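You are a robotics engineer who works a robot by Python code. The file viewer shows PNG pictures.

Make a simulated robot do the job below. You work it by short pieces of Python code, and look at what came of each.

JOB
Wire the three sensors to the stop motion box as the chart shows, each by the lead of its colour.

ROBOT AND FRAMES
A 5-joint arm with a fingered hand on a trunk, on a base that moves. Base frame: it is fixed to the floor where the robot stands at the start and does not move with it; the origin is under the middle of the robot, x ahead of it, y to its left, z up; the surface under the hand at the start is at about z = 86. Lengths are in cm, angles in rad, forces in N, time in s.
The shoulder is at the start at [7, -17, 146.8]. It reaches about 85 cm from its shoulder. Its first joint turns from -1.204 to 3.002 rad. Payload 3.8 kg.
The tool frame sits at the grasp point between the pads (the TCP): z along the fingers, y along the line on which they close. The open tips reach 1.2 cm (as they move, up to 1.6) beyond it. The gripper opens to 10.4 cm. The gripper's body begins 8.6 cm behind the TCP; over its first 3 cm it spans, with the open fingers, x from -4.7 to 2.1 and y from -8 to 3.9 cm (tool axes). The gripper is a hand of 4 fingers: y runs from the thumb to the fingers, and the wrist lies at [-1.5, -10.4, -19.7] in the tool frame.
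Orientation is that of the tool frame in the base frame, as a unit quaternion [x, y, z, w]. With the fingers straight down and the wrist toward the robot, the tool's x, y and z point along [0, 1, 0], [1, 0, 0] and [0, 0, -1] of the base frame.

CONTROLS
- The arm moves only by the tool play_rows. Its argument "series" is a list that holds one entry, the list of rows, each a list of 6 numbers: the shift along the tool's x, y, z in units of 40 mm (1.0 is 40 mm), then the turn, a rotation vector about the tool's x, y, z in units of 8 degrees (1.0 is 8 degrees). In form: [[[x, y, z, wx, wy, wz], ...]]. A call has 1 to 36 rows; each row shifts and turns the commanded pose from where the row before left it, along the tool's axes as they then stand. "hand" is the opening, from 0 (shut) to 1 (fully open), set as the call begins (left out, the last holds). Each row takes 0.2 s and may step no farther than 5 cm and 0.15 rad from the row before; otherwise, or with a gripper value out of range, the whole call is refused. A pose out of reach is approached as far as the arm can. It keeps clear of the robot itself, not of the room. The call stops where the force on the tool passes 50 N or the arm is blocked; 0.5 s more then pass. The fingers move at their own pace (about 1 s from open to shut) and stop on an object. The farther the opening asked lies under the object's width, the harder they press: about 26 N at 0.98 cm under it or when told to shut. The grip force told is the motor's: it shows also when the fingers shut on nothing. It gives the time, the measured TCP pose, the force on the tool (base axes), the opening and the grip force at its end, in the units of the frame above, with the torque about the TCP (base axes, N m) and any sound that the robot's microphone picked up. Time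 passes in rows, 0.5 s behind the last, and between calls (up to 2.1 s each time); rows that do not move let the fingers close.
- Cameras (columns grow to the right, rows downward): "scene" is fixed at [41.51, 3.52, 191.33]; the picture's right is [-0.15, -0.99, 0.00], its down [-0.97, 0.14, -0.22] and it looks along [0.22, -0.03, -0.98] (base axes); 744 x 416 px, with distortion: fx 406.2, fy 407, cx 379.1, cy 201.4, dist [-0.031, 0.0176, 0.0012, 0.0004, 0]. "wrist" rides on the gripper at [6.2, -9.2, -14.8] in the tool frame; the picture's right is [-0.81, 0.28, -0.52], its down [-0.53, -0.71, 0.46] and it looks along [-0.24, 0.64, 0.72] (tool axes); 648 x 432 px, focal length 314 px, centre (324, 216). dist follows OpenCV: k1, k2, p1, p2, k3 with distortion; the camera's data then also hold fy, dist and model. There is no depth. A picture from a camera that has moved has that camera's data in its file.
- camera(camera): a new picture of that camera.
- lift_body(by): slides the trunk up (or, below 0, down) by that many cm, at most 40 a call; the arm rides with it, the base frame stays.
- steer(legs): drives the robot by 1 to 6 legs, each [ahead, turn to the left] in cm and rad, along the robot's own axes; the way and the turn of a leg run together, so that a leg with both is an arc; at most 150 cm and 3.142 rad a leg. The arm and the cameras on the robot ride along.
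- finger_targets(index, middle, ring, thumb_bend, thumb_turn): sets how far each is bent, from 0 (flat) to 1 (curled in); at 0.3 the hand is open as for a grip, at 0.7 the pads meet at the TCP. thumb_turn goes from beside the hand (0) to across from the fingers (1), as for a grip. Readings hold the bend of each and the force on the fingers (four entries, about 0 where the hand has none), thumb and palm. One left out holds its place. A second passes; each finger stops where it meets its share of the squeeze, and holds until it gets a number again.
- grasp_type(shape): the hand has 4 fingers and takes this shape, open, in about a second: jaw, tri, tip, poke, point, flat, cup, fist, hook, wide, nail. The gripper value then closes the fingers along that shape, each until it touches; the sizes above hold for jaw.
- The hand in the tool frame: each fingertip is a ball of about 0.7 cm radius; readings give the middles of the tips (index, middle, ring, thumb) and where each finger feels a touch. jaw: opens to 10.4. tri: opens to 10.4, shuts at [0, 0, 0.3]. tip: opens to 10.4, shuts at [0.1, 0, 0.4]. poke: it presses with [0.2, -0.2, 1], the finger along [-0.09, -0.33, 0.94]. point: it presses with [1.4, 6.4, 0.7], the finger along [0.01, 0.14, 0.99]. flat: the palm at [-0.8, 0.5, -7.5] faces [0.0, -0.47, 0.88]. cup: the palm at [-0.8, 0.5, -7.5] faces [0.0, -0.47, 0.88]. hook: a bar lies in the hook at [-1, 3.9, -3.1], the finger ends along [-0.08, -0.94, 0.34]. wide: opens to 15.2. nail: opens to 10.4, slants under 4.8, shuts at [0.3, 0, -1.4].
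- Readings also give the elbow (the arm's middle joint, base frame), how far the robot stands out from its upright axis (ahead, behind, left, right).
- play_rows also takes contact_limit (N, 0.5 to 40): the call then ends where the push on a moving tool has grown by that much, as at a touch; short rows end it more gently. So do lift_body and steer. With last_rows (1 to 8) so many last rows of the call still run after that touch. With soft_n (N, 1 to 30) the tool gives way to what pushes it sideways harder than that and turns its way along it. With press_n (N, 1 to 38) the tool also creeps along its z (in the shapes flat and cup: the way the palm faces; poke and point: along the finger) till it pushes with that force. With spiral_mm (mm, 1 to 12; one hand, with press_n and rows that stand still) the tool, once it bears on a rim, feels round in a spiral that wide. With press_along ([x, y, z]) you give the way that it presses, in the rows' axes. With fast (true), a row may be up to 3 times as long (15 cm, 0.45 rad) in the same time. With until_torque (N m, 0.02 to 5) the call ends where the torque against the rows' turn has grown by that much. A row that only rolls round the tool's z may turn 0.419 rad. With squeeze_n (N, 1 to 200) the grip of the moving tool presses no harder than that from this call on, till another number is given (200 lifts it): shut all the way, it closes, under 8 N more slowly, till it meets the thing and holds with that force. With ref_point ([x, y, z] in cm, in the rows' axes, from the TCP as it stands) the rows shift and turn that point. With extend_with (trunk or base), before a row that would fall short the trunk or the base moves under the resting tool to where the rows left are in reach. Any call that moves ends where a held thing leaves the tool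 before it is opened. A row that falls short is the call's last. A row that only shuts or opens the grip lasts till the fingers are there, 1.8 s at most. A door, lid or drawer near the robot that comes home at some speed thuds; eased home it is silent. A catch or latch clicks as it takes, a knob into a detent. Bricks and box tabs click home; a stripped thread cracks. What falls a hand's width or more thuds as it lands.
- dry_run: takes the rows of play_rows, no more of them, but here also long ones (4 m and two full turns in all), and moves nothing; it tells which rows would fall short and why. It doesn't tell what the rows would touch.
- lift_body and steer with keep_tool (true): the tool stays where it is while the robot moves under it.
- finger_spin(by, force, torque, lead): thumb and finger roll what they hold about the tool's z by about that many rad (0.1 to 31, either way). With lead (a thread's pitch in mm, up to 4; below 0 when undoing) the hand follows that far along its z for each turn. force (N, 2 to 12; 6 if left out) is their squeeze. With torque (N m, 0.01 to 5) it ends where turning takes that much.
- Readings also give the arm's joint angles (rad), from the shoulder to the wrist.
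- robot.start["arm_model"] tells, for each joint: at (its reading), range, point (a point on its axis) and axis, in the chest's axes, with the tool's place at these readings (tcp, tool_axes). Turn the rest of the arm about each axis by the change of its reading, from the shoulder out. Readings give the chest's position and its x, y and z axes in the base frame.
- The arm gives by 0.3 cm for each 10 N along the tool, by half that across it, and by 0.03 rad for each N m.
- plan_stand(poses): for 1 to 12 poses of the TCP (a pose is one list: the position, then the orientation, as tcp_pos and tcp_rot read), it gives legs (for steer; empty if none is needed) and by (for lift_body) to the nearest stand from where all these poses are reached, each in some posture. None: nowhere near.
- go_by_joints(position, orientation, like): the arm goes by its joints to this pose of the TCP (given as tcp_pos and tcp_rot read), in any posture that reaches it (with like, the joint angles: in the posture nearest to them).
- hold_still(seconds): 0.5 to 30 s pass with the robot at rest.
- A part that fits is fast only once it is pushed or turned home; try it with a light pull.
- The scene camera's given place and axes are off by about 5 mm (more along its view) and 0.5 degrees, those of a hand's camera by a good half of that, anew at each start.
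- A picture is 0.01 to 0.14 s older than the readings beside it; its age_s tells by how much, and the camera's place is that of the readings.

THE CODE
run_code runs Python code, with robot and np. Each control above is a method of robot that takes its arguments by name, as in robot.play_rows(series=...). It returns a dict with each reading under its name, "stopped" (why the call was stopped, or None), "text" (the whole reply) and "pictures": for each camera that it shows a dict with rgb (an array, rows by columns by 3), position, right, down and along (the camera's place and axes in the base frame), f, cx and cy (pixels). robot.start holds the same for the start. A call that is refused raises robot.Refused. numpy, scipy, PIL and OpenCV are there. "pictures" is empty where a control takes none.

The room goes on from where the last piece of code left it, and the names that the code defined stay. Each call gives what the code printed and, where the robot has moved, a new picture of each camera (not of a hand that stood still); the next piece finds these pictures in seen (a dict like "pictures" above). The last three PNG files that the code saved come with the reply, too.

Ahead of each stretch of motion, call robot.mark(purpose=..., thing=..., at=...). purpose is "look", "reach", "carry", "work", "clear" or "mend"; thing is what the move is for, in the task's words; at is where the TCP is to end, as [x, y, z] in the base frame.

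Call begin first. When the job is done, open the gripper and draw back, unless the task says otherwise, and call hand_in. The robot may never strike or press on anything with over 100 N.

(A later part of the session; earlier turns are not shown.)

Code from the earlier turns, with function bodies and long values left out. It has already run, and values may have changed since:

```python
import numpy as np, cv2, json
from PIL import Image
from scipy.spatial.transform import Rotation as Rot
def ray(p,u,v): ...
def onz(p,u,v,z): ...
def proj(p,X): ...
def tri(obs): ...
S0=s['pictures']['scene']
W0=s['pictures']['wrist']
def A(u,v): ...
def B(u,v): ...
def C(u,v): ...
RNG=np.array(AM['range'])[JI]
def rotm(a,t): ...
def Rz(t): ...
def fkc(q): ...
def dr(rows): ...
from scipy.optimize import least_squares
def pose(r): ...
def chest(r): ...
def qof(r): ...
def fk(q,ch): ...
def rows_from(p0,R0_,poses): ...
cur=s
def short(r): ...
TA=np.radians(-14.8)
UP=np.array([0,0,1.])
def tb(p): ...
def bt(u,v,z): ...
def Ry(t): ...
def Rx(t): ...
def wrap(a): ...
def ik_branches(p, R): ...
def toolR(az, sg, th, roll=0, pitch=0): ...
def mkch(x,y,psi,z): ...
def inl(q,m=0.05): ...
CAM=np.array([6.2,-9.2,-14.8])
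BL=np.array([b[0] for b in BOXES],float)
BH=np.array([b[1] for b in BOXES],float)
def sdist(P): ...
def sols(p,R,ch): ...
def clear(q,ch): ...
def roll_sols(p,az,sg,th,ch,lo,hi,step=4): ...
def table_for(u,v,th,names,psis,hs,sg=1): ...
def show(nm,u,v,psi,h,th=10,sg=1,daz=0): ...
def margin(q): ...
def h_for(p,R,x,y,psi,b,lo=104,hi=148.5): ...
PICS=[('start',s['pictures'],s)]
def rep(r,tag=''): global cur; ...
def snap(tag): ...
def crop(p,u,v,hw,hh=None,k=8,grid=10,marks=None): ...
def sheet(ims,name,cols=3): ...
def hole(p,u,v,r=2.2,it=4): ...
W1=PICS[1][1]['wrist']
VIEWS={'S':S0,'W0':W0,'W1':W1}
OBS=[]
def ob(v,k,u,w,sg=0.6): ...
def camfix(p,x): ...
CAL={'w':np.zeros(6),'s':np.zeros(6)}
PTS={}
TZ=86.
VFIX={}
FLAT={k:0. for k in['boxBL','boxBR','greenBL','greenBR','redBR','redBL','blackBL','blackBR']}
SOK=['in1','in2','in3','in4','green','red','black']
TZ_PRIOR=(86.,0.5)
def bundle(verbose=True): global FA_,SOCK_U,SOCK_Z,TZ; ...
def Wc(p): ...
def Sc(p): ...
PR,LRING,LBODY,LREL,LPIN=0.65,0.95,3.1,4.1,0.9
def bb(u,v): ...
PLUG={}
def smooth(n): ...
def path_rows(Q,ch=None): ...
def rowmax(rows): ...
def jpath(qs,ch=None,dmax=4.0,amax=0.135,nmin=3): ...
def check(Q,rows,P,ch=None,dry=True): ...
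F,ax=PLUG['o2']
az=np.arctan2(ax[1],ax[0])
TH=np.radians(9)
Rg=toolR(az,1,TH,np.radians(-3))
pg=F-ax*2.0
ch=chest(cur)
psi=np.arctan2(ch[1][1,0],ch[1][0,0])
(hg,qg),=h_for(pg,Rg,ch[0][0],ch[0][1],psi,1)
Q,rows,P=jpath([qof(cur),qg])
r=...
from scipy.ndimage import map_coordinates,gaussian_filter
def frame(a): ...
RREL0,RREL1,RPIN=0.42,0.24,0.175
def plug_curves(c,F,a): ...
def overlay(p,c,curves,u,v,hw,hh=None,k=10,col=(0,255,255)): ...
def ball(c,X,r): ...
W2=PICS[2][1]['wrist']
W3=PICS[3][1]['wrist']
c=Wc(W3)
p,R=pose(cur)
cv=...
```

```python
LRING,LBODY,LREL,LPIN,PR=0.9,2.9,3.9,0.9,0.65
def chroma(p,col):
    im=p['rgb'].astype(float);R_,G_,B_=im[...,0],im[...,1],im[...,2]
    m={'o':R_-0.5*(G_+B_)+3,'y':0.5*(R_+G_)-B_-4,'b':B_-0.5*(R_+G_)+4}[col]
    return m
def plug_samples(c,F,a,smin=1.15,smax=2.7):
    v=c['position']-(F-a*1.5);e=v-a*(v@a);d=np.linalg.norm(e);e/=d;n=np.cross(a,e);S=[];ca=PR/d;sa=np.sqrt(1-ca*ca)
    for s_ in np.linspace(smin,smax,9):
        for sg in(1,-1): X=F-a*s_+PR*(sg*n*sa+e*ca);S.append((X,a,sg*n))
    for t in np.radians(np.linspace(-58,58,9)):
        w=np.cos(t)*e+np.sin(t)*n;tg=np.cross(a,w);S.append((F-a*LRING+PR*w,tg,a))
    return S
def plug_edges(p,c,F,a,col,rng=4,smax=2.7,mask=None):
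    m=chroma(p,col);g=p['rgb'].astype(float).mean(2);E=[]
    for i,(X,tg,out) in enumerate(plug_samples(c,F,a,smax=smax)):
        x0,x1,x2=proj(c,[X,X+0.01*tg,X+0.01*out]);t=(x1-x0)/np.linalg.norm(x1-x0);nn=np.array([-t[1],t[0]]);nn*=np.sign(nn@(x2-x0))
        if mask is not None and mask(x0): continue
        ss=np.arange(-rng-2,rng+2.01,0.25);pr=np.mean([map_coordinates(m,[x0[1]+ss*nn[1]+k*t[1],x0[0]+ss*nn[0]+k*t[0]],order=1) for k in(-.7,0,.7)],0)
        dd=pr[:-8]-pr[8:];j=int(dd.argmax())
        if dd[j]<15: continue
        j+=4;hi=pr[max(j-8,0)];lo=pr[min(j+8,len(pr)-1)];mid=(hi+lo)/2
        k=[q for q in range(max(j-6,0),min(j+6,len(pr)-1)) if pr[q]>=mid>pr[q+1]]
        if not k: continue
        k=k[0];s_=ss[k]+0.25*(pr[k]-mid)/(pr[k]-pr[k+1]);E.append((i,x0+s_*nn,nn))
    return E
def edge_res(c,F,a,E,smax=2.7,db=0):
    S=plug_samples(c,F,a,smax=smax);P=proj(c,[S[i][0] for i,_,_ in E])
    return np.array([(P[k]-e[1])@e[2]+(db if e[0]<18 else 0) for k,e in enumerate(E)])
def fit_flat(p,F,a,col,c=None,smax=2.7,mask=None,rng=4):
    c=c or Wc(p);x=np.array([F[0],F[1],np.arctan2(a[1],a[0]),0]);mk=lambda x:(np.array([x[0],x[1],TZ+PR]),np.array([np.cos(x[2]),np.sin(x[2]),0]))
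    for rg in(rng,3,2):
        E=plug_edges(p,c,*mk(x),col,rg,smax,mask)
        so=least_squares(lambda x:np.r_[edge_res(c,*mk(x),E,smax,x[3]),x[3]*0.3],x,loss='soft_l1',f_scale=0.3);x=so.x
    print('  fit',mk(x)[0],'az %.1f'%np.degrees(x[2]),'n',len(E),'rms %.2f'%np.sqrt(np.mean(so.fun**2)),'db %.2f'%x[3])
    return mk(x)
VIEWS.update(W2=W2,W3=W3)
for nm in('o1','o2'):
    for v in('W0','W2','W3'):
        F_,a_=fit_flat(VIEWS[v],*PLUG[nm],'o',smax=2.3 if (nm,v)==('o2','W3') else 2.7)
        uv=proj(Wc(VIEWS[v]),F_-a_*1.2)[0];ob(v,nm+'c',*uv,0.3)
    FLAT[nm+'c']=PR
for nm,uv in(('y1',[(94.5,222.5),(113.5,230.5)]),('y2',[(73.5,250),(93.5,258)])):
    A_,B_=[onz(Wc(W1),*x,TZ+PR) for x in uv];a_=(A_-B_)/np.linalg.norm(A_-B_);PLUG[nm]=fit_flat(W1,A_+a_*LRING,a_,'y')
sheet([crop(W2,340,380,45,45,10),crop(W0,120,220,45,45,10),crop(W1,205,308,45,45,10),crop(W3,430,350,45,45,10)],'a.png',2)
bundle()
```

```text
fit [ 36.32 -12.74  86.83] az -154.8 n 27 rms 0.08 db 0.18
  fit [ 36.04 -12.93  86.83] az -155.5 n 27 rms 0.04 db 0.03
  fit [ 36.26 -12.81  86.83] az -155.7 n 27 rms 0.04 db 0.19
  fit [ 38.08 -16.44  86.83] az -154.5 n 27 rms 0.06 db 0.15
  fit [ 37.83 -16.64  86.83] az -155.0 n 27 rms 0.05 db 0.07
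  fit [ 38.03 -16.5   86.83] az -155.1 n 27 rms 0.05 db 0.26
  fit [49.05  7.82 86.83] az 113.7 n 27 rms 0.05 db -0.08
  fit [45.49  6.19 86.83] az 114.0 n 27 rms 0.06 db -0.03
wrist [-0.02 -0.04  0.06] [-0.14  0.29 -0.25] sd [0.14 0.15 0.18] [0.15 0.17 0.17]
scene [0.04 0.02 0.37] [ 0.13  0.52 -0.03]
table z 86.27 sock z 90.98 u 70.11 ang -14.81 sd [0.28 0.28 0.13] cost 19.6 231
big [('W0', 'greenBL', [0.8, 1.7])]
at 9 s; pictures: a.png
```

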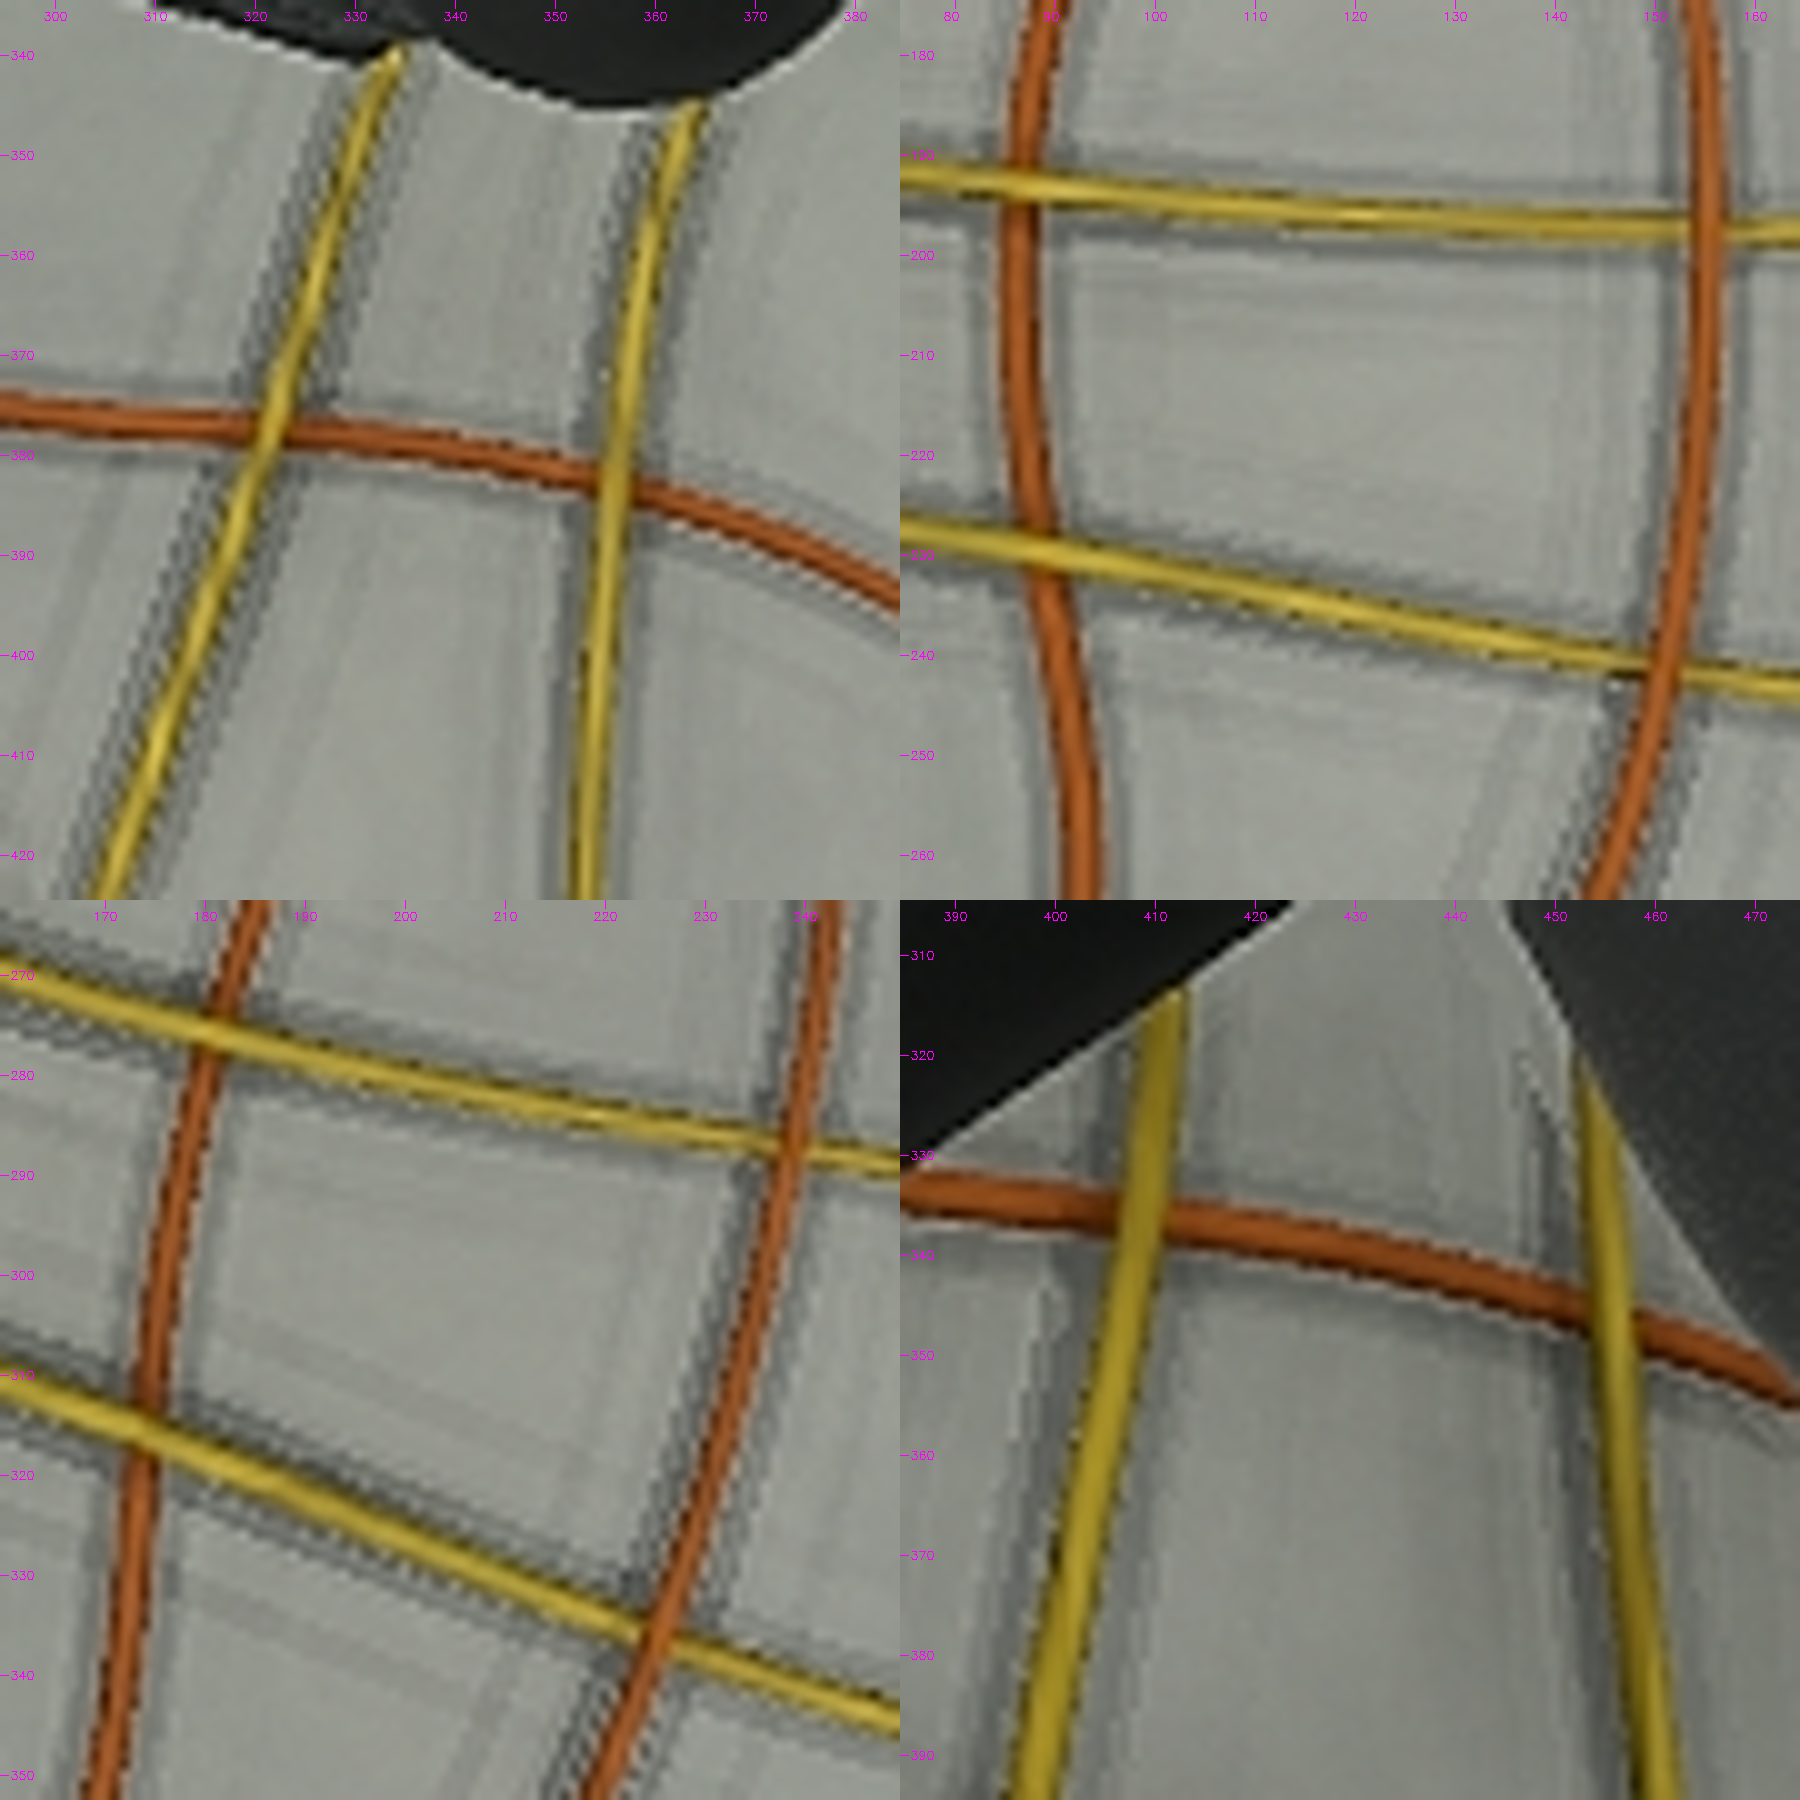

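```python
OBS[:]=[o for o in OBS if not(o[1].startswith('cross') and o[0]=='W0')]
for v,D in dict(W0={1:(86.8,193.1),2:(155.2,197.6),3:(88.5,229.7),4:(150.9,240.8)},W1={1:(181,275.8),2:(239,288),3:(174,315.5),4:(225.5,336.3)},W2={3:(321.7,377.6),1:(356.2,383)},W3={3:(409,336.2),1:(455.3,347.3)}).items():
    for k,uv in D.items(): ob(v,'cross%d'%k,*uv,0.5)
bundle();print({k:np.r_[v[:3],np.degrees(v[3:])] for k,v in VFIX.items()})
ims=[]
for (tag,d,r) in PICS[:4]:
    W=d['wrist'];c=Wc(W);p,R=pose(r)
    M=np.stack([W['right'],W['down'],W['along']],1)
    print(tag,R.T@(W['position']-p),Rot.from_matrix(R.T@M).as_rotvec(degrees=True))
    if tag=='swung': continue
    T=np.array(r['fingertips']);cv=[ball(c,p+R@t,0.7) for t in T[[0,1,3]]]
    for t in T[[0,3]]:
        u,v=proj(c,p+R@t)[0];ims.append(overlay(W,c,cv,u+8,v,30,30,10))
sheet(ims[::2]+ims[1::2],'a.png',3)
```

```text
wrist [-0.02 -0.05  0.06] [-0.16  0.3  -0.26] sd [0.14 0.15 0.18] [0.15 0.16 0.17]
scene [-0.03  0.04  0.35] [ 0.16  0.56 -0.  ]
table z 86.23 sock z 90.96 u 70.16 ang -14.83 sd [0.27 0.28 0.13] cost 23.8 247
big [('W0', 'greenBL', [0.8, 1.7])]
{'W0': array([ 0.01, -0.01, -0.  ,  0.  ,  0.01,  0.02]), 'W1': array([-0.01,  0.01,  0.  , -0.  , -0.02,  0.01]), 'W2': array([ 0.03,  0.02, -0.  , -0.03,  0.05, -0.03]), 'W3': array([-0.03, -0.02,  0.  ,  0.02, -0.03, -0.  ])}
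start [  6.16  -9.32 -15.  ] [-33.32  48.26 142.55]
turned [  6.06  -9.27 -14.75] [-33.52  48.4  142.36]
swung [  6.1   -9.46 -14.96] [-33.24  48.32 142.36]
over o2 [  5.91  -9.33 -14.89] [-33.35  48.21 142.44]
at 9 s; pictures: a.png
```

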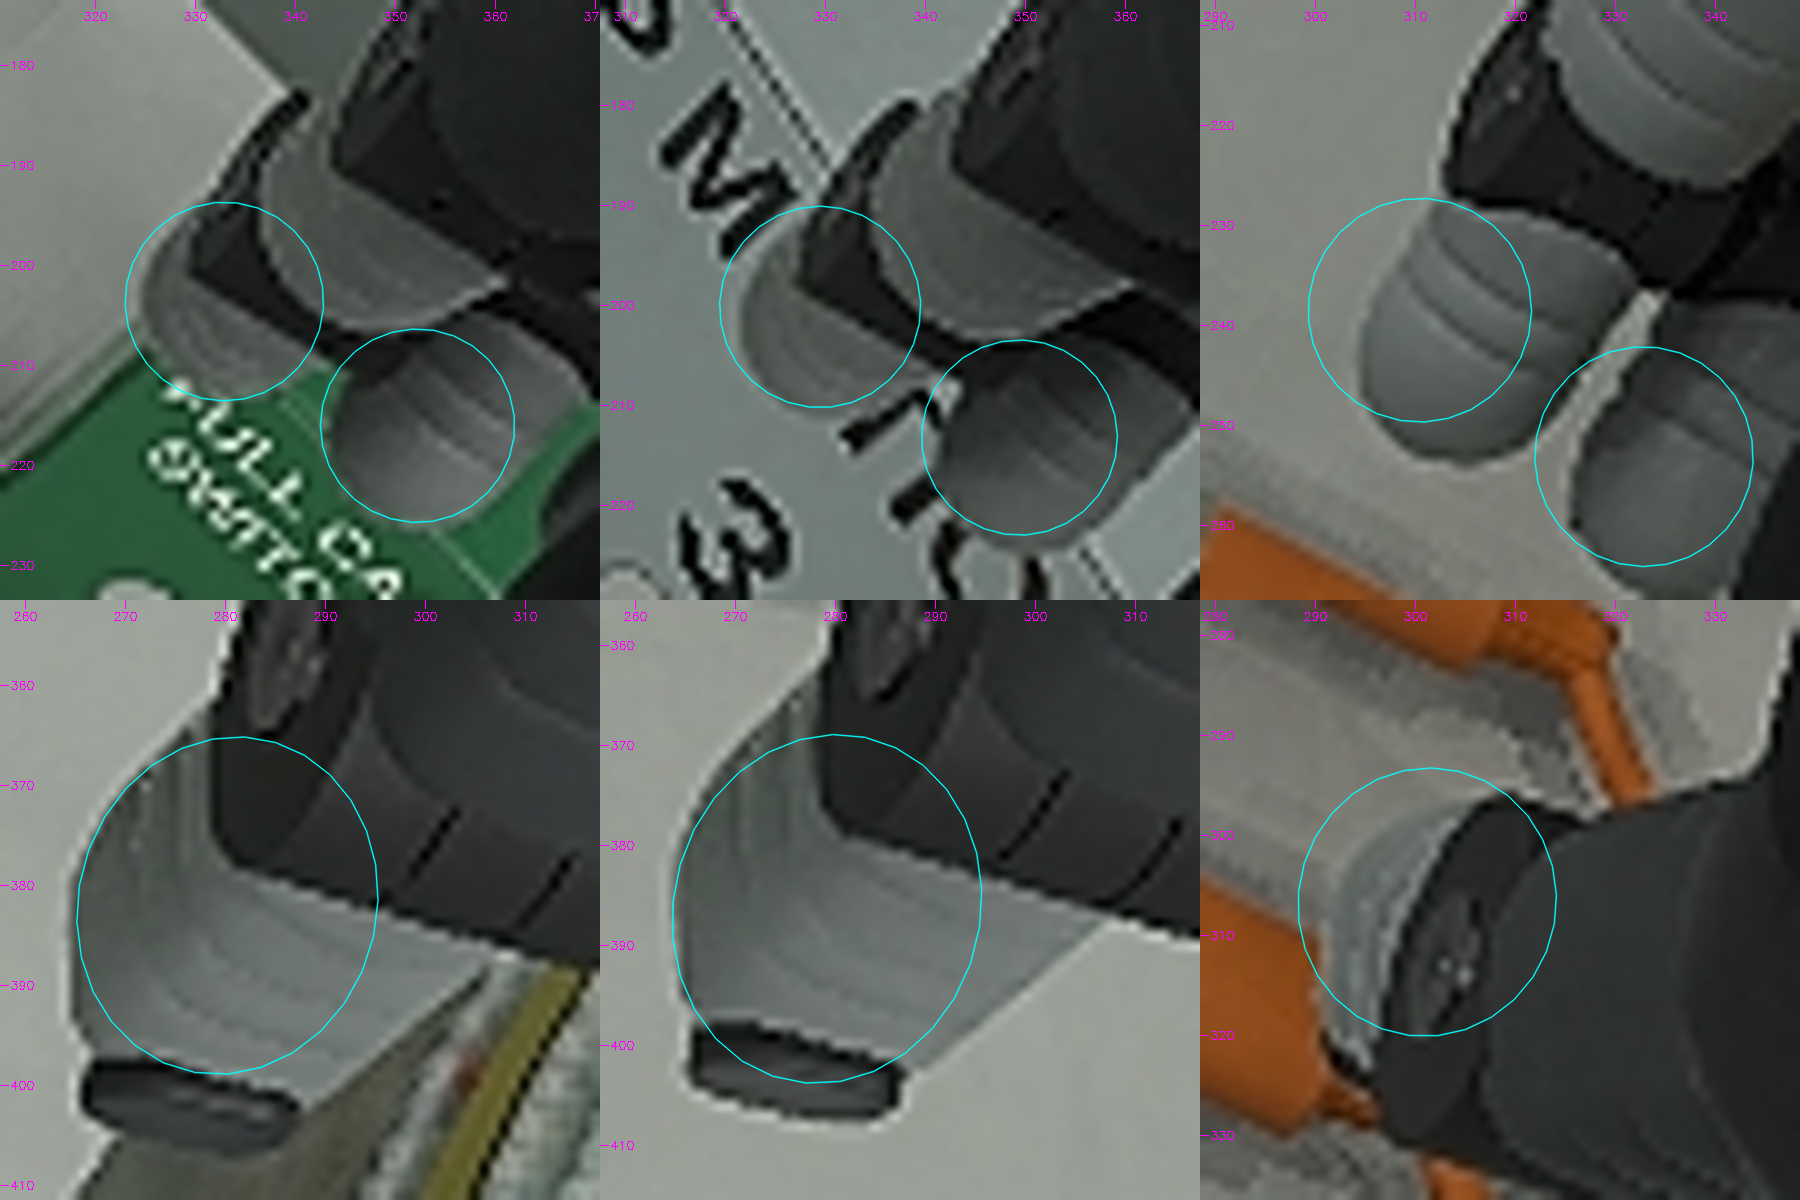

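```python
for i in range(3):
    r=robot.camera(camera='wrist');W=r['pictures']['wrist'];print(r['text']);print(W['position'],W['along'],W['age_s'])
print(W3['position'],W3['along'],seen['wrist']['position'])
for tag,d,r in PICS:
    p,R=pose(r);pf,Rf=fk(qof(r),chest(r));W=d['wrist'];pc=W['position']-R@CAM
    print(tag,'tcp',p,'fk-tcp',pf-p,'cam-tcp',pc-p,'rot',Rot.from_matrix(Rf@R.T).as_rotvec(degrees=True))
```

```text
taken
[ 41.14 -26.08 108.79] [-0.19  0.67 -0.72] 0.045
taken
[ 41.14 -26.08 108.79] [-0.19  0.67 -0.72] 0.045
taken
[ 41.14 -26.08 108.79] [-0.19  0.67 -0.72] 0.045
[ 41.14 -26.08 108.79] [-0.19  0.67 -0.72] [ 41.14 -26.08 108.79]
start tcp [ 42.35 -26.42 114.01] fk-tcp [-0.08 -0.09  0.11] cam-tcp [-0.12 -0.04  0.2 ] rot [0.01 0.01 0.  ]
turned tcp [ 48.17 -12.81 114.09] fk-tcp [-0.07 -0.05  0.02] cam-tcp [-0.03 -0.16 -0.05] rot [-0.02 -0.1   0.07]
swung tcp [ 39.82 -15.37 112.42] fk-tcp [0.16 0.06 0.12] cam-tcp [ 0.23 -0.19  0.13] rot [0.11 0.08 0.19]
over o2 tcp [ 39.78 -15.45  93.66] fk-tcp [ 0.09 -0.01 -0.12] cam-tcp [0.33 0.01 0.04] rot [-0.05 -0.    0.06]
at 9 s; pictures: none, as the robot has not moved
```

```python
RC=Rot.from_rotvec([-33.36,48.30,142.43],degrees=True).as_matrix()
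def fused(r,W=None):
    p,R=pose(r);pf,Rf=fk(qof(r),chest(r));Rs=[R,Rf]
    if W is not None: Rs.append(Rot.from_matrix(np.stack([W['right'],W['down'],W['along']],1)@RC.T).as_matrix())
    Rm=Rot.from_matrix(Rs).mean().as_matrix();ps=[p,pf]
    if W is not None: ps.append(W['position']-Rm@CAM)
    return np.mean(ps,0),Rm
def camat(p,R,W):
    q=dict(W);q['position']=p+R@CAM;q['right'],q['down'],q['along']=(R@RC).T;return q
def snap(tag):
    d={}
    for c in ('wrist','scene'):
        r=robot.camera(camera=c); d[c]=r['pictures'][c]
    d['pose']=fused(cur,d['wrist']);d['W']=camat(*d['pose'],d['wrist'])
    PICS.append((tag,d,cur)); return d
for i,(tag,d,r) in enumerate(PICS):
    d=dict(d);d['pose']=fused(r,d['wrist']);d['W']=camat(*d['pose'],d['wrist']);PICS[i]=(tag,d,r);VIEWS['W%d'%i]=d['W']
W0,W1,W2,W3=[VIEWS['W%d'%i] for i in range(4)]
TCAM=camat(np.zeros(3),np.eye(3),{k:v for k,v in W0.items() if k!='rgb'})
TOBS=[]
for i,L in((0,{0:(334,204),1:(352.8,217),3:(279.5,382)}),(1,{0:(330.7,202),1:(350.8,215.2),3:(279.3,386)}),(3,{0:(315,243.2),1:(336,256.8),3:(303,310)})):
    for k,uv in L.items(): TOBS.append((np.array(PICS[i][2]['fingertips'][k]),uv,1.3 if k<3 else 2))
def bundle(verbose=True):
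    global TZ,SOCK_Z,SOCK_U,FA_
    names=sorted(set(o[1] for o in OBS));wv=[v for v in VIEWS if v!='S']
    X0=[]
    for k in names:
        if k in PTS: X0.append(PTS[k])
        else:
            oo=[(VIEWS[o[0]],o[2],o[3]) for o in OBS if o[1]==k]
            X0.append(tri(oo)[0] if len(oo)>1 else onz(*oo[0],86.7))
    n=len(names);ix={k:i for i,k in enumerate(names)}
    byv={v:[o for o in OBS if o[0]==v] for v in VIEWS}
    def f(x,det=False):
        X=x[16+6*len(wv):].reshape(n,3);r=[x[:3]/0.28,x[3:6]/0.005,x[6:9]/np.array([.5,.5,.9]),x[9:12]/0.009,[(x[12]-TZ_PRIOR[0])/TZ_PRIOR[1]]];D=[]
        E=proj(camfix(TCAM,x[:6]),[t[0] for t in TOBS])-np.array([t[1] for t in TOBS]);r.append((E/np.array([t[2] for t in TOBS])[:,None]).ravel());D+=[('tool',i,e_) for i,e_ in enumerate(E)]
        for v in VIEWS:
            if v=='S': c=camfix(VIEWS[v],x[6:12])
            else:
                e=x[16+6*wv.index(v):22+6*wv.index(v)];c=camfix(VIEWS[v],x[:6]+e);r+= [e[:3]/0.055,e[3:]/0.0012]
            if not byv[v]: continue
            P=proj(c,X[[ix[o[1]] for o in byv[v]]]);E=P-np.array([o[2:4] for o in byv[v]])
            r.append((E/np.array([o[4] for o in byv[v]])[:,None]).ravel());D+=[(v,o[1],e_) for o,e_ in zip(byv[v],E)]
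        nu=np.array([np.cos(x[15]),np.sin(x[15]),0])
        for k in SOK: r.append([(X[ix[k],2]-x[13])/(0.02 if k[:2]=='in' else 0.1),(X[ix[k]]@nu-x[14])/(0.02 if k[:2]=='in' else 0.15)])
        for k,dz in FLAT.items():
            if k in ix: r.append([(X[ix[k],2]-x[12]-dz)/(0.03 if dz==PR else 0.12)])
        return D if det else np.concatenate(r)
    x0=np.concatenate([CAL['w'],CAL['s'],[TZ,91,70,TA],np.ravel([VFIX.get(v,np.zeros(6)) for v in wv]),np.ravel(X0)])
    so=least_squares(f,x0,loss='soft_l1',f_scale=2,x_scale='jac');x=so.x
    CAL['w']=x[:6];CAL['s']=x[6:12];TZ,SOCK_Z,SOCK_U,FA_=x[12:16]
    for i,v in enumerate(wv): VFIX[v]=x[16+6*i:22+6*i]
    for k,X in zip(names,x[16+6*len(wv):].reshape(n,3)): PTS[k]=X
    sd=np.sqrt(np.diag(np.linalg.pinv(so.jac.T@so.jac)))
    if verbose:
        print('wrist',x[:3],np.degrees(x[3:6]),'sd',sd[:3],np.degrees(sd[3:6]));print('scene',x[6:9],np.degrees(x[9:12]))
        print('table z %.2f sock z %.2f u %.2f ang %.2f'%(TZ,SOCK_Z,SOCK_U,np.degrees(FA_)),'sd',sd[12:15],'cost',round(so.cost,1),len(so.fun))
        print('big',[(v,k,np.round(e,1).tolist()) for v,k,e in f(x,True) if np.abs(e).max()>1.2])
bundle()
for nm in('o1','o2'):
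    for v in('W0','W2','W3'): PLUG[nm]=fit_flat(VIEWS[v],*PLUG[nm],'o',smax=2.3 if (nm,v)==('o2','W3') else 2.7)
p,R=PICS[3][1]['pose'];print(p,R.T@(PLUG['o2'][0]-(p-[0,0,6.1])),R.T@PLUG['o2'][1])
```

```text
wrist [ 0.16 -0.02 -0.07] [-0.07 -0.06 -0.38] sd [0.06 0.06 0.09] [0.15 0.15 0.14]
scene [ 0.02  0.04 -0.  ] [ 0.06  0.4  -0.24]
table z 86.15 sock z 90.88 u 70.05 ang -14.59 sd [0.16 0.18 0.14] cost 23.1 265
big [('tool', 6, [-1.5, -1.3]), ('tool', 8, [1.3, 0.2]), ('W0', 'greenBL', [0.8, 1.7])]
  fit [ 36.18 -12.85  86.8 ] az -154.5 n 27 rms 0.08 db 0.19
  fit [ 36.1  -12.81  86.8 ] az -155.3 n 27 rms 0.04 db 0.05
  fit [ 36.16 -12.82  86.8 ] az -155.4 n 27 rms 0.04 db 0.22
  fit [ 37.97 -16.56  86.8 ] az -154.2 n 27 rms 0.06 db 0.16
  fit [ 37.91 -16.53  86.8 ] az -154.7 n 27 rms 0.05 db 0.09
  fit [ 37.97 -16.53  86.8 ] az -154.8 n 27 rms 0.06 db 0.31
[ 39.92 -15.45  93.63] [ 2.09 -0.13  1.06] [0.99 0.02 0.16]
at 9 s; pictures: none, as the robot has not moved
```

```python
def ik_ls(p,R,ch,q0,wr=(20,20,20),axes=None):
    # least squares on the five joints; wr: cm per rad about the given axes (base frame)
    Wm=np.diag(wr)@(np.eye(3) if axes is None else np.array(axes))
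    def f(q):
        p1,R1=fk(q,ch);return np.r_[(p1-p)*10,Wm@Rot.from_matrix(R1@R.T).as_rotvec()]
    so=least_squares(f,q0,xtol=1e-10);p1,R1=fk(so.x,ch)
    return so.x,p1-p,Rot.from_matrix(R1@R.T).as_rotvec(degrees=True)
def here(W=None):
    # fused pose, and a chest pose shifted so that the model gives that pose
    p,R=fused(cur,W);q=qof(cur);ch=chest(cur);pf,Rf=fk(q,ch);D=R@Rf.T
    C_=D@ch[1];return p,R,q,(p-C_@fkc(q)[0],C_)
robot.mark(purpose='reach',thing='orange lead plug',at=[39.7,-15.7,87.35])
rep(robot.lift_body(by=-5.4),'down');d=snap('at o2')
F,ax=fit_flat(d['W'],*PLUG['o2'],'o',smax=1.6);PLUG['o2b']=(F,ax)
p,R,q,ch=here(d['wrist']);print(p,'front in tool',R.T@(F-p),R.T@ax,'behind',(F-p)@ax,'side',np.cross(ax,F-p)[2])
c=Wc(d['W']);cv=plug_curves(c,F,ax)+[ball(c,p+R@np.array(t),0.7) for t in np.array(cur['fingertips'])[[0,1,3]]]
sheet([crop(d['W'],298,275,55,55,8),overlay(d['W'],c,cv,298,275,55,55,8)],'b.png')
```

```text
down | stop: None | t 10.2 | tcp [39.93, -15.55, 88.14] tb [42.58 -4.83 88.14] | F [1.0, -0.2, 0.1] M [0.04, -0.03, -0.03] | gap 2.79 grip 0.0
   q [-1.01  2.34  1.89  0.71  0.86] chest [-0.04, -0.06, 122.68] xyh [-0.03, 0.07, 0.296] out [45.7, 27.2, 30.9, 48.7] tips [[0.97, 2.16, 0.44], [-0.8, 2.14, 0.45], [-2.53, -0.78, -5.52], [0.06, -2.15, 0.31]] ff [0.0, 0.1, 0.0, 0.0, 0.1, 0.0]
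  fit [ 37.96 -16.59  86.8 ] az -154.8 n 27 rms 0.05 db 0.43
[ 39.92 -15.5   88.2 ] front in tool [ 2.   -0.17  1.73] [0.99 0.02 0.16] behind 2.2376178454413282 side 0.1452327928768099
at 10 s; pictures: scene, wrist, b.png
```

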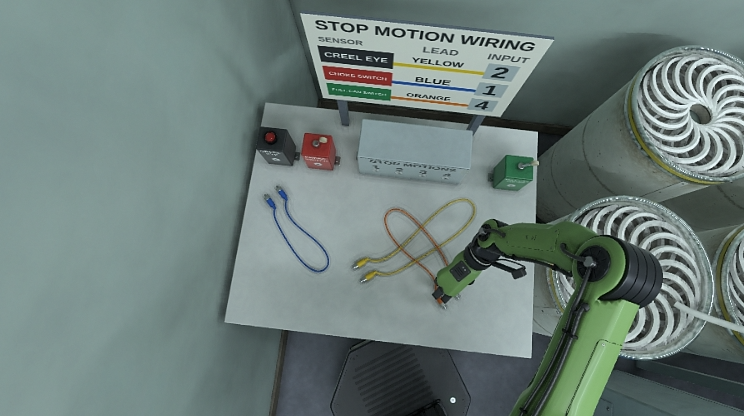

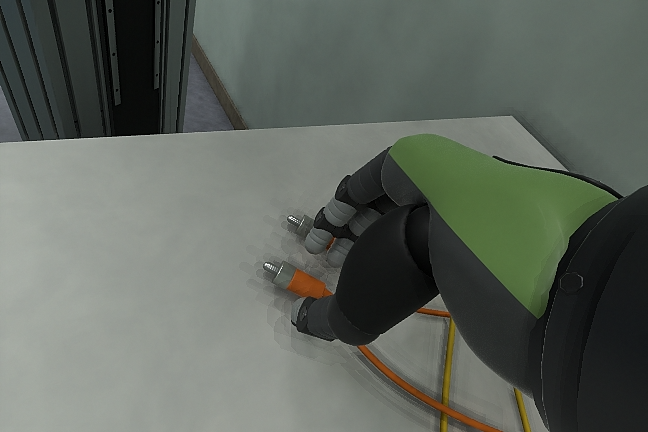

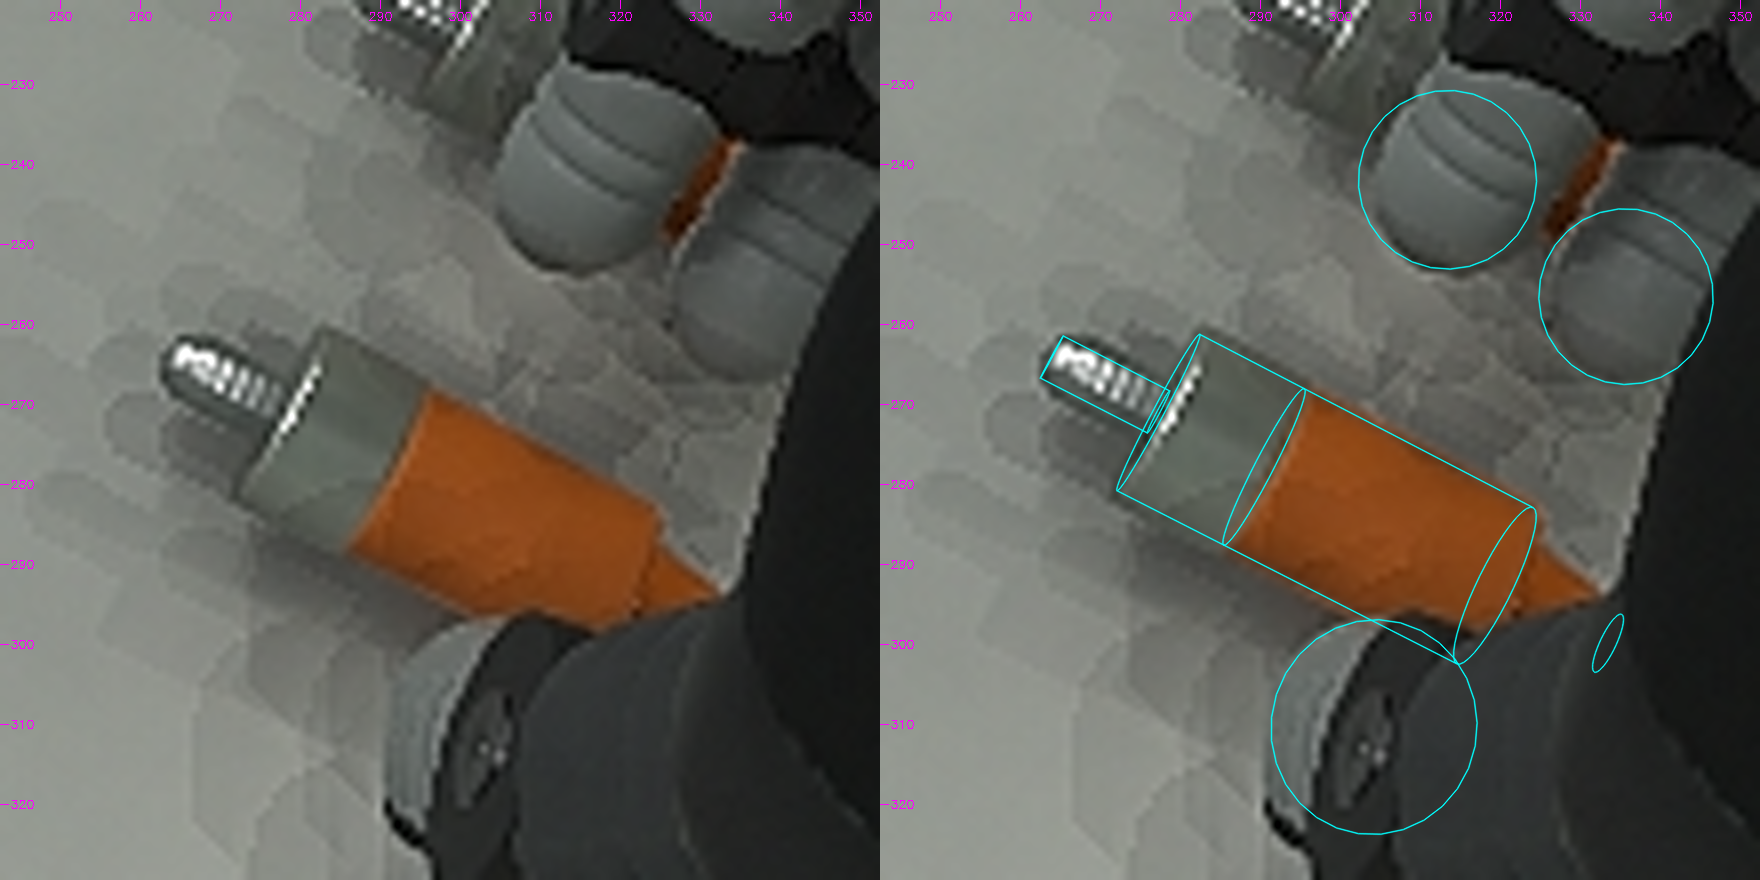

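```python
PR=0.67
for k in FLAT:
    if k in('o1c','o2c'): FLAT[k]=PR
tgt=F-ax*2.0;az=np.arctan2(ax[1],ax[0]);Rg=toolR(az,1,TH,np.radians(-3))
Q=[q]
for z,f in [(87.85,0.6),(87.6,1),(87.45,1),(87.35,1),(87.25,1),(87.15,1),(87.05,1)]:
    t=p+(tgt-p)*f;t[2]=z;qq,ep,er=ik_ls(t,Rg,ch,Q[-1]);Q.append(qq)
print(qq,ep,er)
rows,P=path_rows(Q,ch)
r=rep(robot.play_rows(series=[rows],contact_limit=2.0),'touch');print(here()[0])
```

```text
[-1.03  2.33  1.9   0.64  0.86] [-0.   -0.01  0.01] [-1.   -1.54 -0.05]
touch | stop: stopped in row 5: the force on the tool changed by as much as was asked; the commanded pose now lies on the row's line, as far along as the tool got | t 11.7 | tcp [39.72, -15.67, 87.27] tb [42.41 -5.   87.27] | F [-0.3, 0.0, 0.1] M [0.01, 0.0, 0.01] | gap 2.79 grip 0.0
   q [-1.02  2.33  1.89  0.68  0.86] chest [0.04, -0.05, 122.43] xyh [-0.03, 0.07, 0.296] out [45.2, 27.2, 30.9, 49.1] tips [[0.97, 2.16, 0.44], [-0.8, 2.14, 0.45], [-2.53, -0.78, -5.52], [0.06, -2.15, 0.31]] ff [0.0, 0.6, 0.0, 0.0, 0.1, 0.0]
   extra {'touch': [None, [-0.84, 3.79, 0.13], None, None], "joints allow a turn about the tool's z of": [0.0, -0.349], 'stopped in row 5': "the force on the tool changed by as much as was asked; the commanded pose now lies on the row's line, as far along as the tool got"}
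[ 39.72 -15.65  87.35]
at 12 s; pictures: scene, wrist
```

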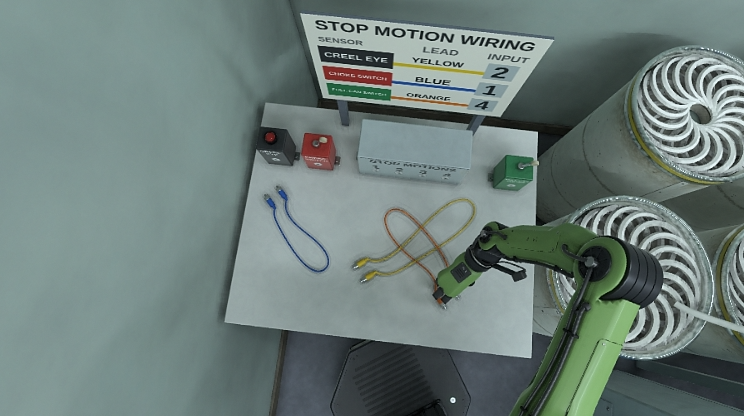

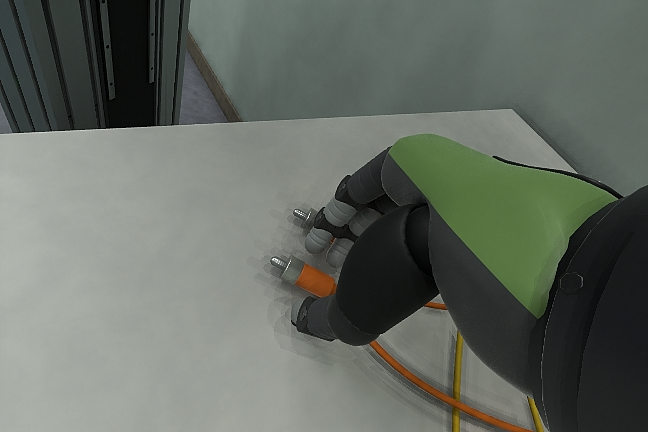

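```python
Z=[0.,0,0,0,0,0]
r=rep(robot.play_rows(series=[[Z]*3],hand=0.0,squeeze_n=15),'shut');d=snap('shut o2')
def inhand(d,col,F0,a0,smax=1.6,ymid=None,mask=None,rng=5,show=True,name='b.png',sy=0.05):
    # plug pose in the tool frame from the wrist picture and the fingertip readings
    W=d['wrist'];c=camfix(camat(np.zeros(3),np.eye(3),W),CAL['w']);T=np.array(cur['fingertips'])[[0,1,3]]
    mk=lambda x:(x[:3],np.array([1,x[3],x[4]])/np.linalg.norm([1,x[3],x[4]]))
    x=np.r_[F0,a0[1]/a0[0],a0[2]/a0[0],0.1,1.3]
    def dist(F,a): return np.linalg.norm(np.cross(T-F,a),axis=1)
    for rg in(rng,3,2):
        E=plug_edges(W,c,*mk(x),col,rg,smax,mask)
        f=lambda x:np.r_[edge_res(c,*mk(x),E,smax,x[5])/0.25,(x[5]-0.1)/0.15,(dist(*mk(x))-x[6])/sy,(x[6]-1.3)/0.1]
        so=least_squares(f,x,loss='soft_l1',f_scale=1.5);x=so.x
    F,a=mk(x);print('  in hand F',F,'a',a,'yaw %.1f pitch %.1f'%(np.degrees(np.arctan(x[3])),np.degrees(np.arctan(x[4]))),'n',len(E),'cost %.1f db %.2f'%(so.cost,x[5]),'dist',dist(F,a),'stations',(F-T)@a)
    if show:
        cv=plug_curves(c,F,a)+[ball(c,t,0.7) for t in T];sheet([crop(W,300,280,45,45,10),overlay(W,c,cv,300,280,45,45,10)],name)
    return F,a
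p,R=d['pose'];FH,AH=inhand(d,'o',R.T@(F-p),R.T@ax)
```

```text
shut | stop: None | t 13.4 | tcp [39.75, -15.62, 87.31] tb [42.42 -4.95 87.31] | F [0.2, -1.0, 2.8] M [-0.02, 0.01, 0.03] | gap 0.72 grip 15.4
   q [-1.02  2.33  1.9   0.68  0.86] chest [0.02, -0.04, 122.43] xyh [-0.03, 0.07, 0.296] out [45.2, 27.2, 30.9, 49.0] tips [[0.76, 1.06, 0.27], [-0.94, 1.08, 0.45], [-2.5, -0.67, -6.13], [0.05, -1.12, 0.35]] ff [5.3, 8.1, 0.1, 0.0, 15.0, 0.1]
   extra {'mean force': [-0.12, -0.09, 1.2], 'touch': [[0.75, 0.69, 0.59], [-0.8, 0.64, 0.49], None, [0.03, -0.58, 0.51]], "joints allow a turn about the tool's z of": [0.0, -0.349]}
  in hand F [2.05 0.14 0.95] a [0.99 0.07 0.12] yaw 4.0 pitch 7.0 n 25 cost 12.8 db -0.34 dist [1.13 1.15 1.17] stations [1.3  2.96 2.14]
at 15 s; pictures: scene, wrist, b.png
```

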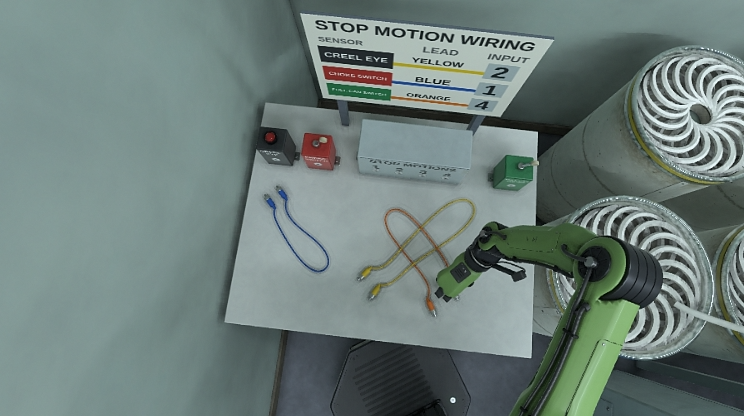

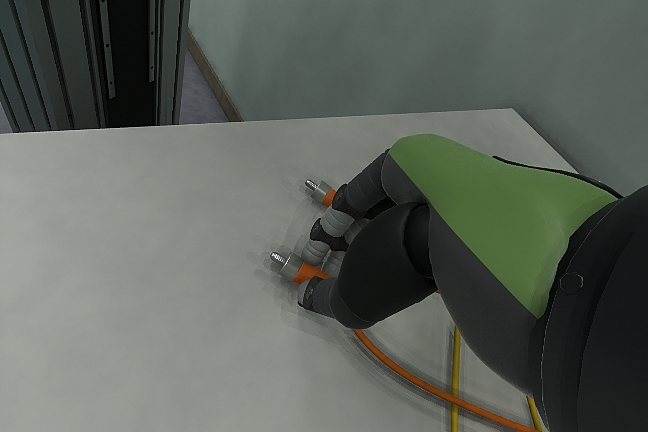

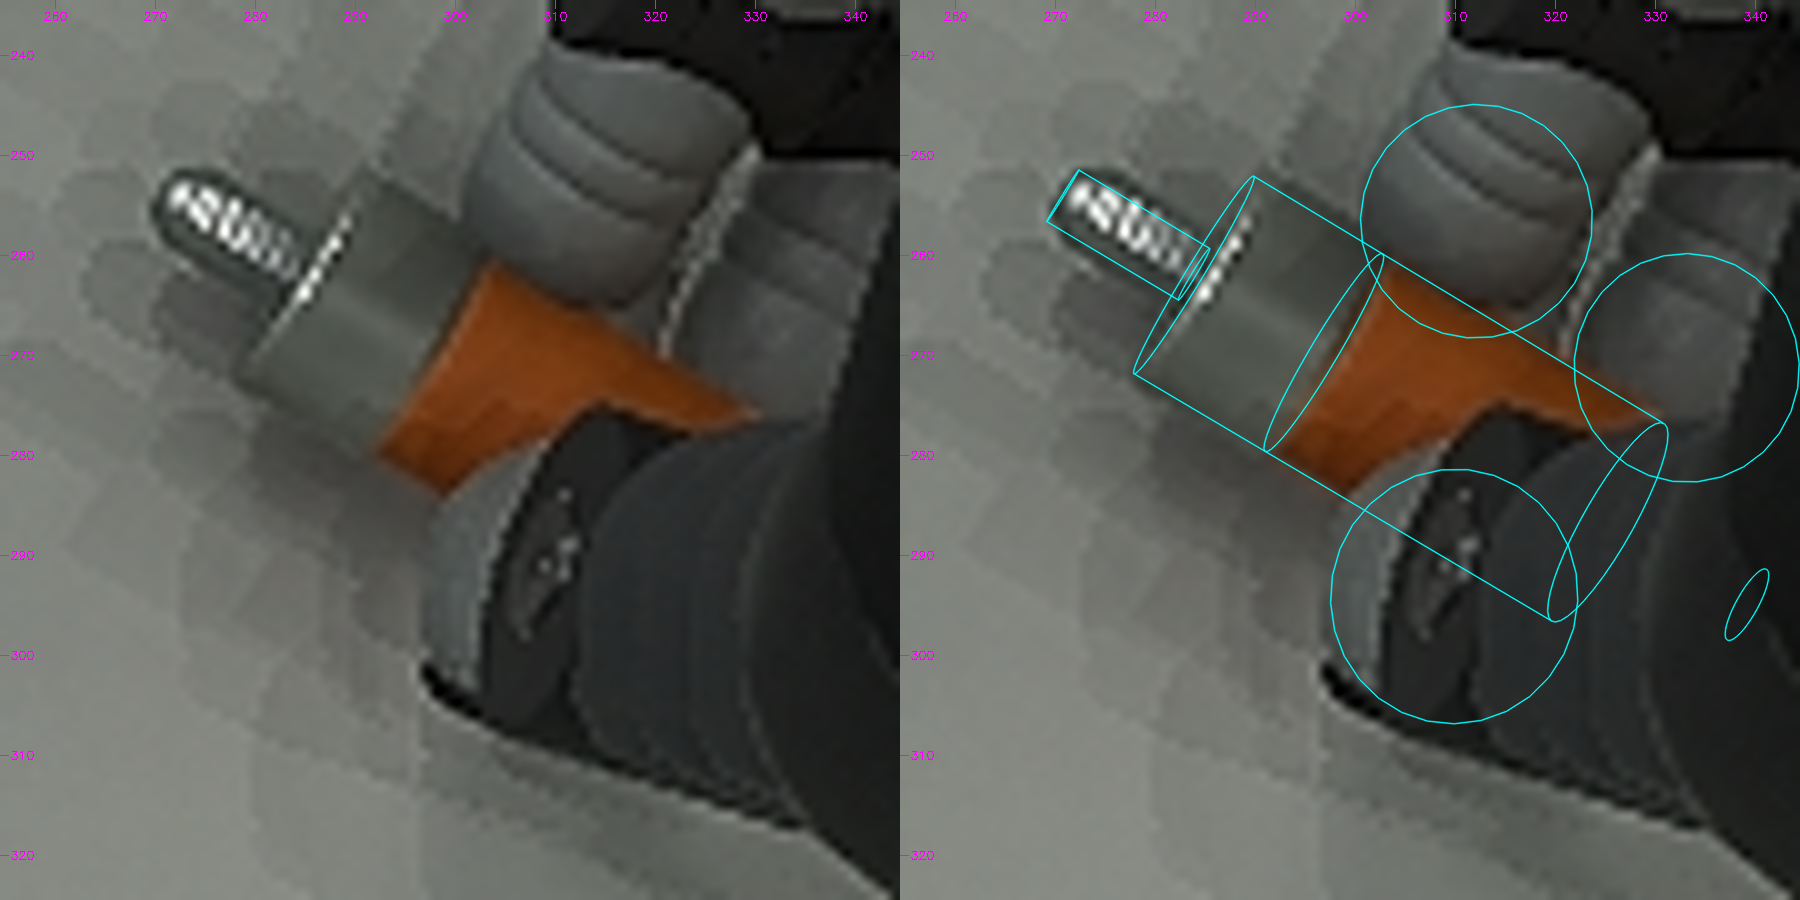

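```python
HANDP=np.array([(0.8,1.1,0.35,.75),(-0.9,1.1,0.4,.75),(0,-1.1,0.3,.75),(0.9,2.6,-0.8,.9),(-1,2.6,-0.8,.9),(1.05,3.7,-3,.95),(-1,3.7,-3,.95),(-2.9,3.0,-2.3,1.0),(1.1,2.9,-7,1.1),(-3.6,2.9,-7,1.1),(0,-2.8,-1,.9),(0.2,-4.3,-4,1.4),(0.5,-4.5,-8.5,1.9),(-2.7,-5,-10,2.0),(0.1,0,-10.5,2),(-2.7,0,-10.5,2),(3,-8.5,-14.5,1.5),(6.2,-9.2,-14.8,2.3),(-1.5,-4.5,-12,3.5)])
def update_boxes():
    global BL,BH,NUf
    B=[((27.8,-25.4,80),(87.7,51.5,TZ)),((70.1,-4.8,86),(80,22,99.9)),((70.1,-20.8,86),(76,-14,96.8)),((72.3,-20.8,96),(73.8,-16.5,102)),((70.1,29.3,86),(76,36.1,96.8)),((72.3,29.3,96),(73.8,33.7,102.1)),((70.1,40.3,86),(76.1,47,97.7)),((71.5,42,97),(74.7,45.3,99.5)),((81,-11,103),(84,33,132)),((-100,54,0),(200,70,300)),((25,-100,0),(130,-27.5,93)),((-100,-100,0),(20,-58,170))]+EXTRA
    BL=np.array([b[0] for b in B],float);BH=np.array([b[1] for b in B],float)
EXTRA=[];update_boxes()
def clear(q,ch):
    p,R,P,_=fkc(q)
    pts=np.r_[[P[2],(P[1]+P[2])/2,P[2]*.67+P[3]*.33,P[2]*.33+P[3]*.67,P[3],P[4]],HANDP[:,:3]@R.T+p]
    rad=np.r_[[6.5,6.5,5.5,5,4.5,4.2],HANDP[:,3]]
    d=sdist(pts@ch[1].T+ch[0])-rad
    return round(float(d.min()),2),int(d.argmin())
def nface(): return np.array([np.cos(FA_),np.sin(FA_),0])
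def ik_plug(X,n,FH,AH,ch,q0):
    def f(q):
        p,R=fk(q,ch);return np.r_[p+R@FH-X,20*(R@AH-n)]
    so=least_squares(f,q0,xtol=1e-12);return so.x,np.abs(so.fun).max()
def rollof(R): return np.degrees(np.arctan2(-R[2,1],np.cross(UP,nface())@-R[:,1]))
def carry_path(q0,q1,ch,Pvia,n=24,w=(1,1,1,1,0.5)):
    from scipy.interpolate import PchipInterpolator
    pts=np.array([fk(q0,ch)[0]]+[v[1] for v in Pvia]+[fk(q1,ch)[0]]);ts=[0]+[v[0] for v in Pvia]+[1]
    cs=PchipInterpolator(ts,pts);Q=[q0];w=np.array(w)
    for t in np.linspace(0,1,n+1)[1:-1]:
        ql=q0+(q1-q0)*(t*t*(3-2*t)*0.5+0.5*t)
        so=least_squares(lambda q:np.r_[(fk(q,ch)[0]-cs(t))*1.0,(q-ql)*w*3],np.clip(Q[-1],RNG[:,0]+.051,RNG[:,1]-.051),bounds=(RNG[:,0]+.05,RNG[:,1]-.05));Q.append(so.x)
    return np.array(Q+[q1])
def listpath(Q,ch,step=1):
    for q in Q[::step]:
        p,R=fk(q,ch);a=R@AH;print(q,'tb',tb(p),'az %.0f el %.0f'%(np.degrees(np.arctan2(a[1],a[0])-TA),np.degrees(np.arcsin(a[2]))),'clear',clear(q,ch))
p,R,q,ch=here(d['wrist']);n=nface()
qq=np.array([-1.0,1.95,1.23,0.72,-1.96])
for so_ in(0,1,2,3,5,7):
    qq,e=ik_plug(PTS['green']-n*so_,n,FH,AH,ch,qq);print(so_,qq,round(e,3),'roll %.1f'%rollof(fk(qq,ch)[1]),clear(qq,ch),round(margin(qq),2))
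    if so_==5: q1=qq
print('can rim',onz(Wc(W1),440,404,90),tb(onz(Wc(W1),440,404,90)),tb(onz(Sc(S0),545,230,90)),tb(onz(Sc(S0),625,196,90)))
Image.fromarray(np.hstack([S0['rgb'][190:330,330:490],d['scene']['rgb'][190:330,330:490]])).resize((1920,840),Image.LANCZOS).save('a.png')
sheet([crop(W0,390,380,130,52,5,20),crop(S0,600,230,75,52,8,20)],'b.png',1)
```

```text
0 [-1.    1.95  1.2   0.76 -2.05] 0.002 roll 67.3 (-0.2, 21) 0.15
1 [-0.97  1.9   1.22  0.77 -2.07] 0.002 roll 70.0 (-0.67, 21) 0.18
2 [-0.95  1.86  1.25  0.78 -2.1 ] 0.002 roll 72.8 (-1.17, 21) 0.2
3 [-0.92  1.81  1.26  0.8  -2.12] 0.002 roll 75.6 (-1.69, 21) 0.23
5 [-0.88  1.71  1.29  0.84 -2.17] 0.002 roll 81.5 (-2.59, 21) 0.27
7 [-0.84  1.62  1.3   0.89 -2.21] 0.002 roll 87.6 (-3.0, 20) 0.31
can rim [ 64.8  -45.22  90.  ] [ 74.21 -27.17  90.  ] [ 59.53 -26.81  90.  ] [ 70.89 -47.5   90.  ]
at 15 s; pictures: a.png, b.png
```

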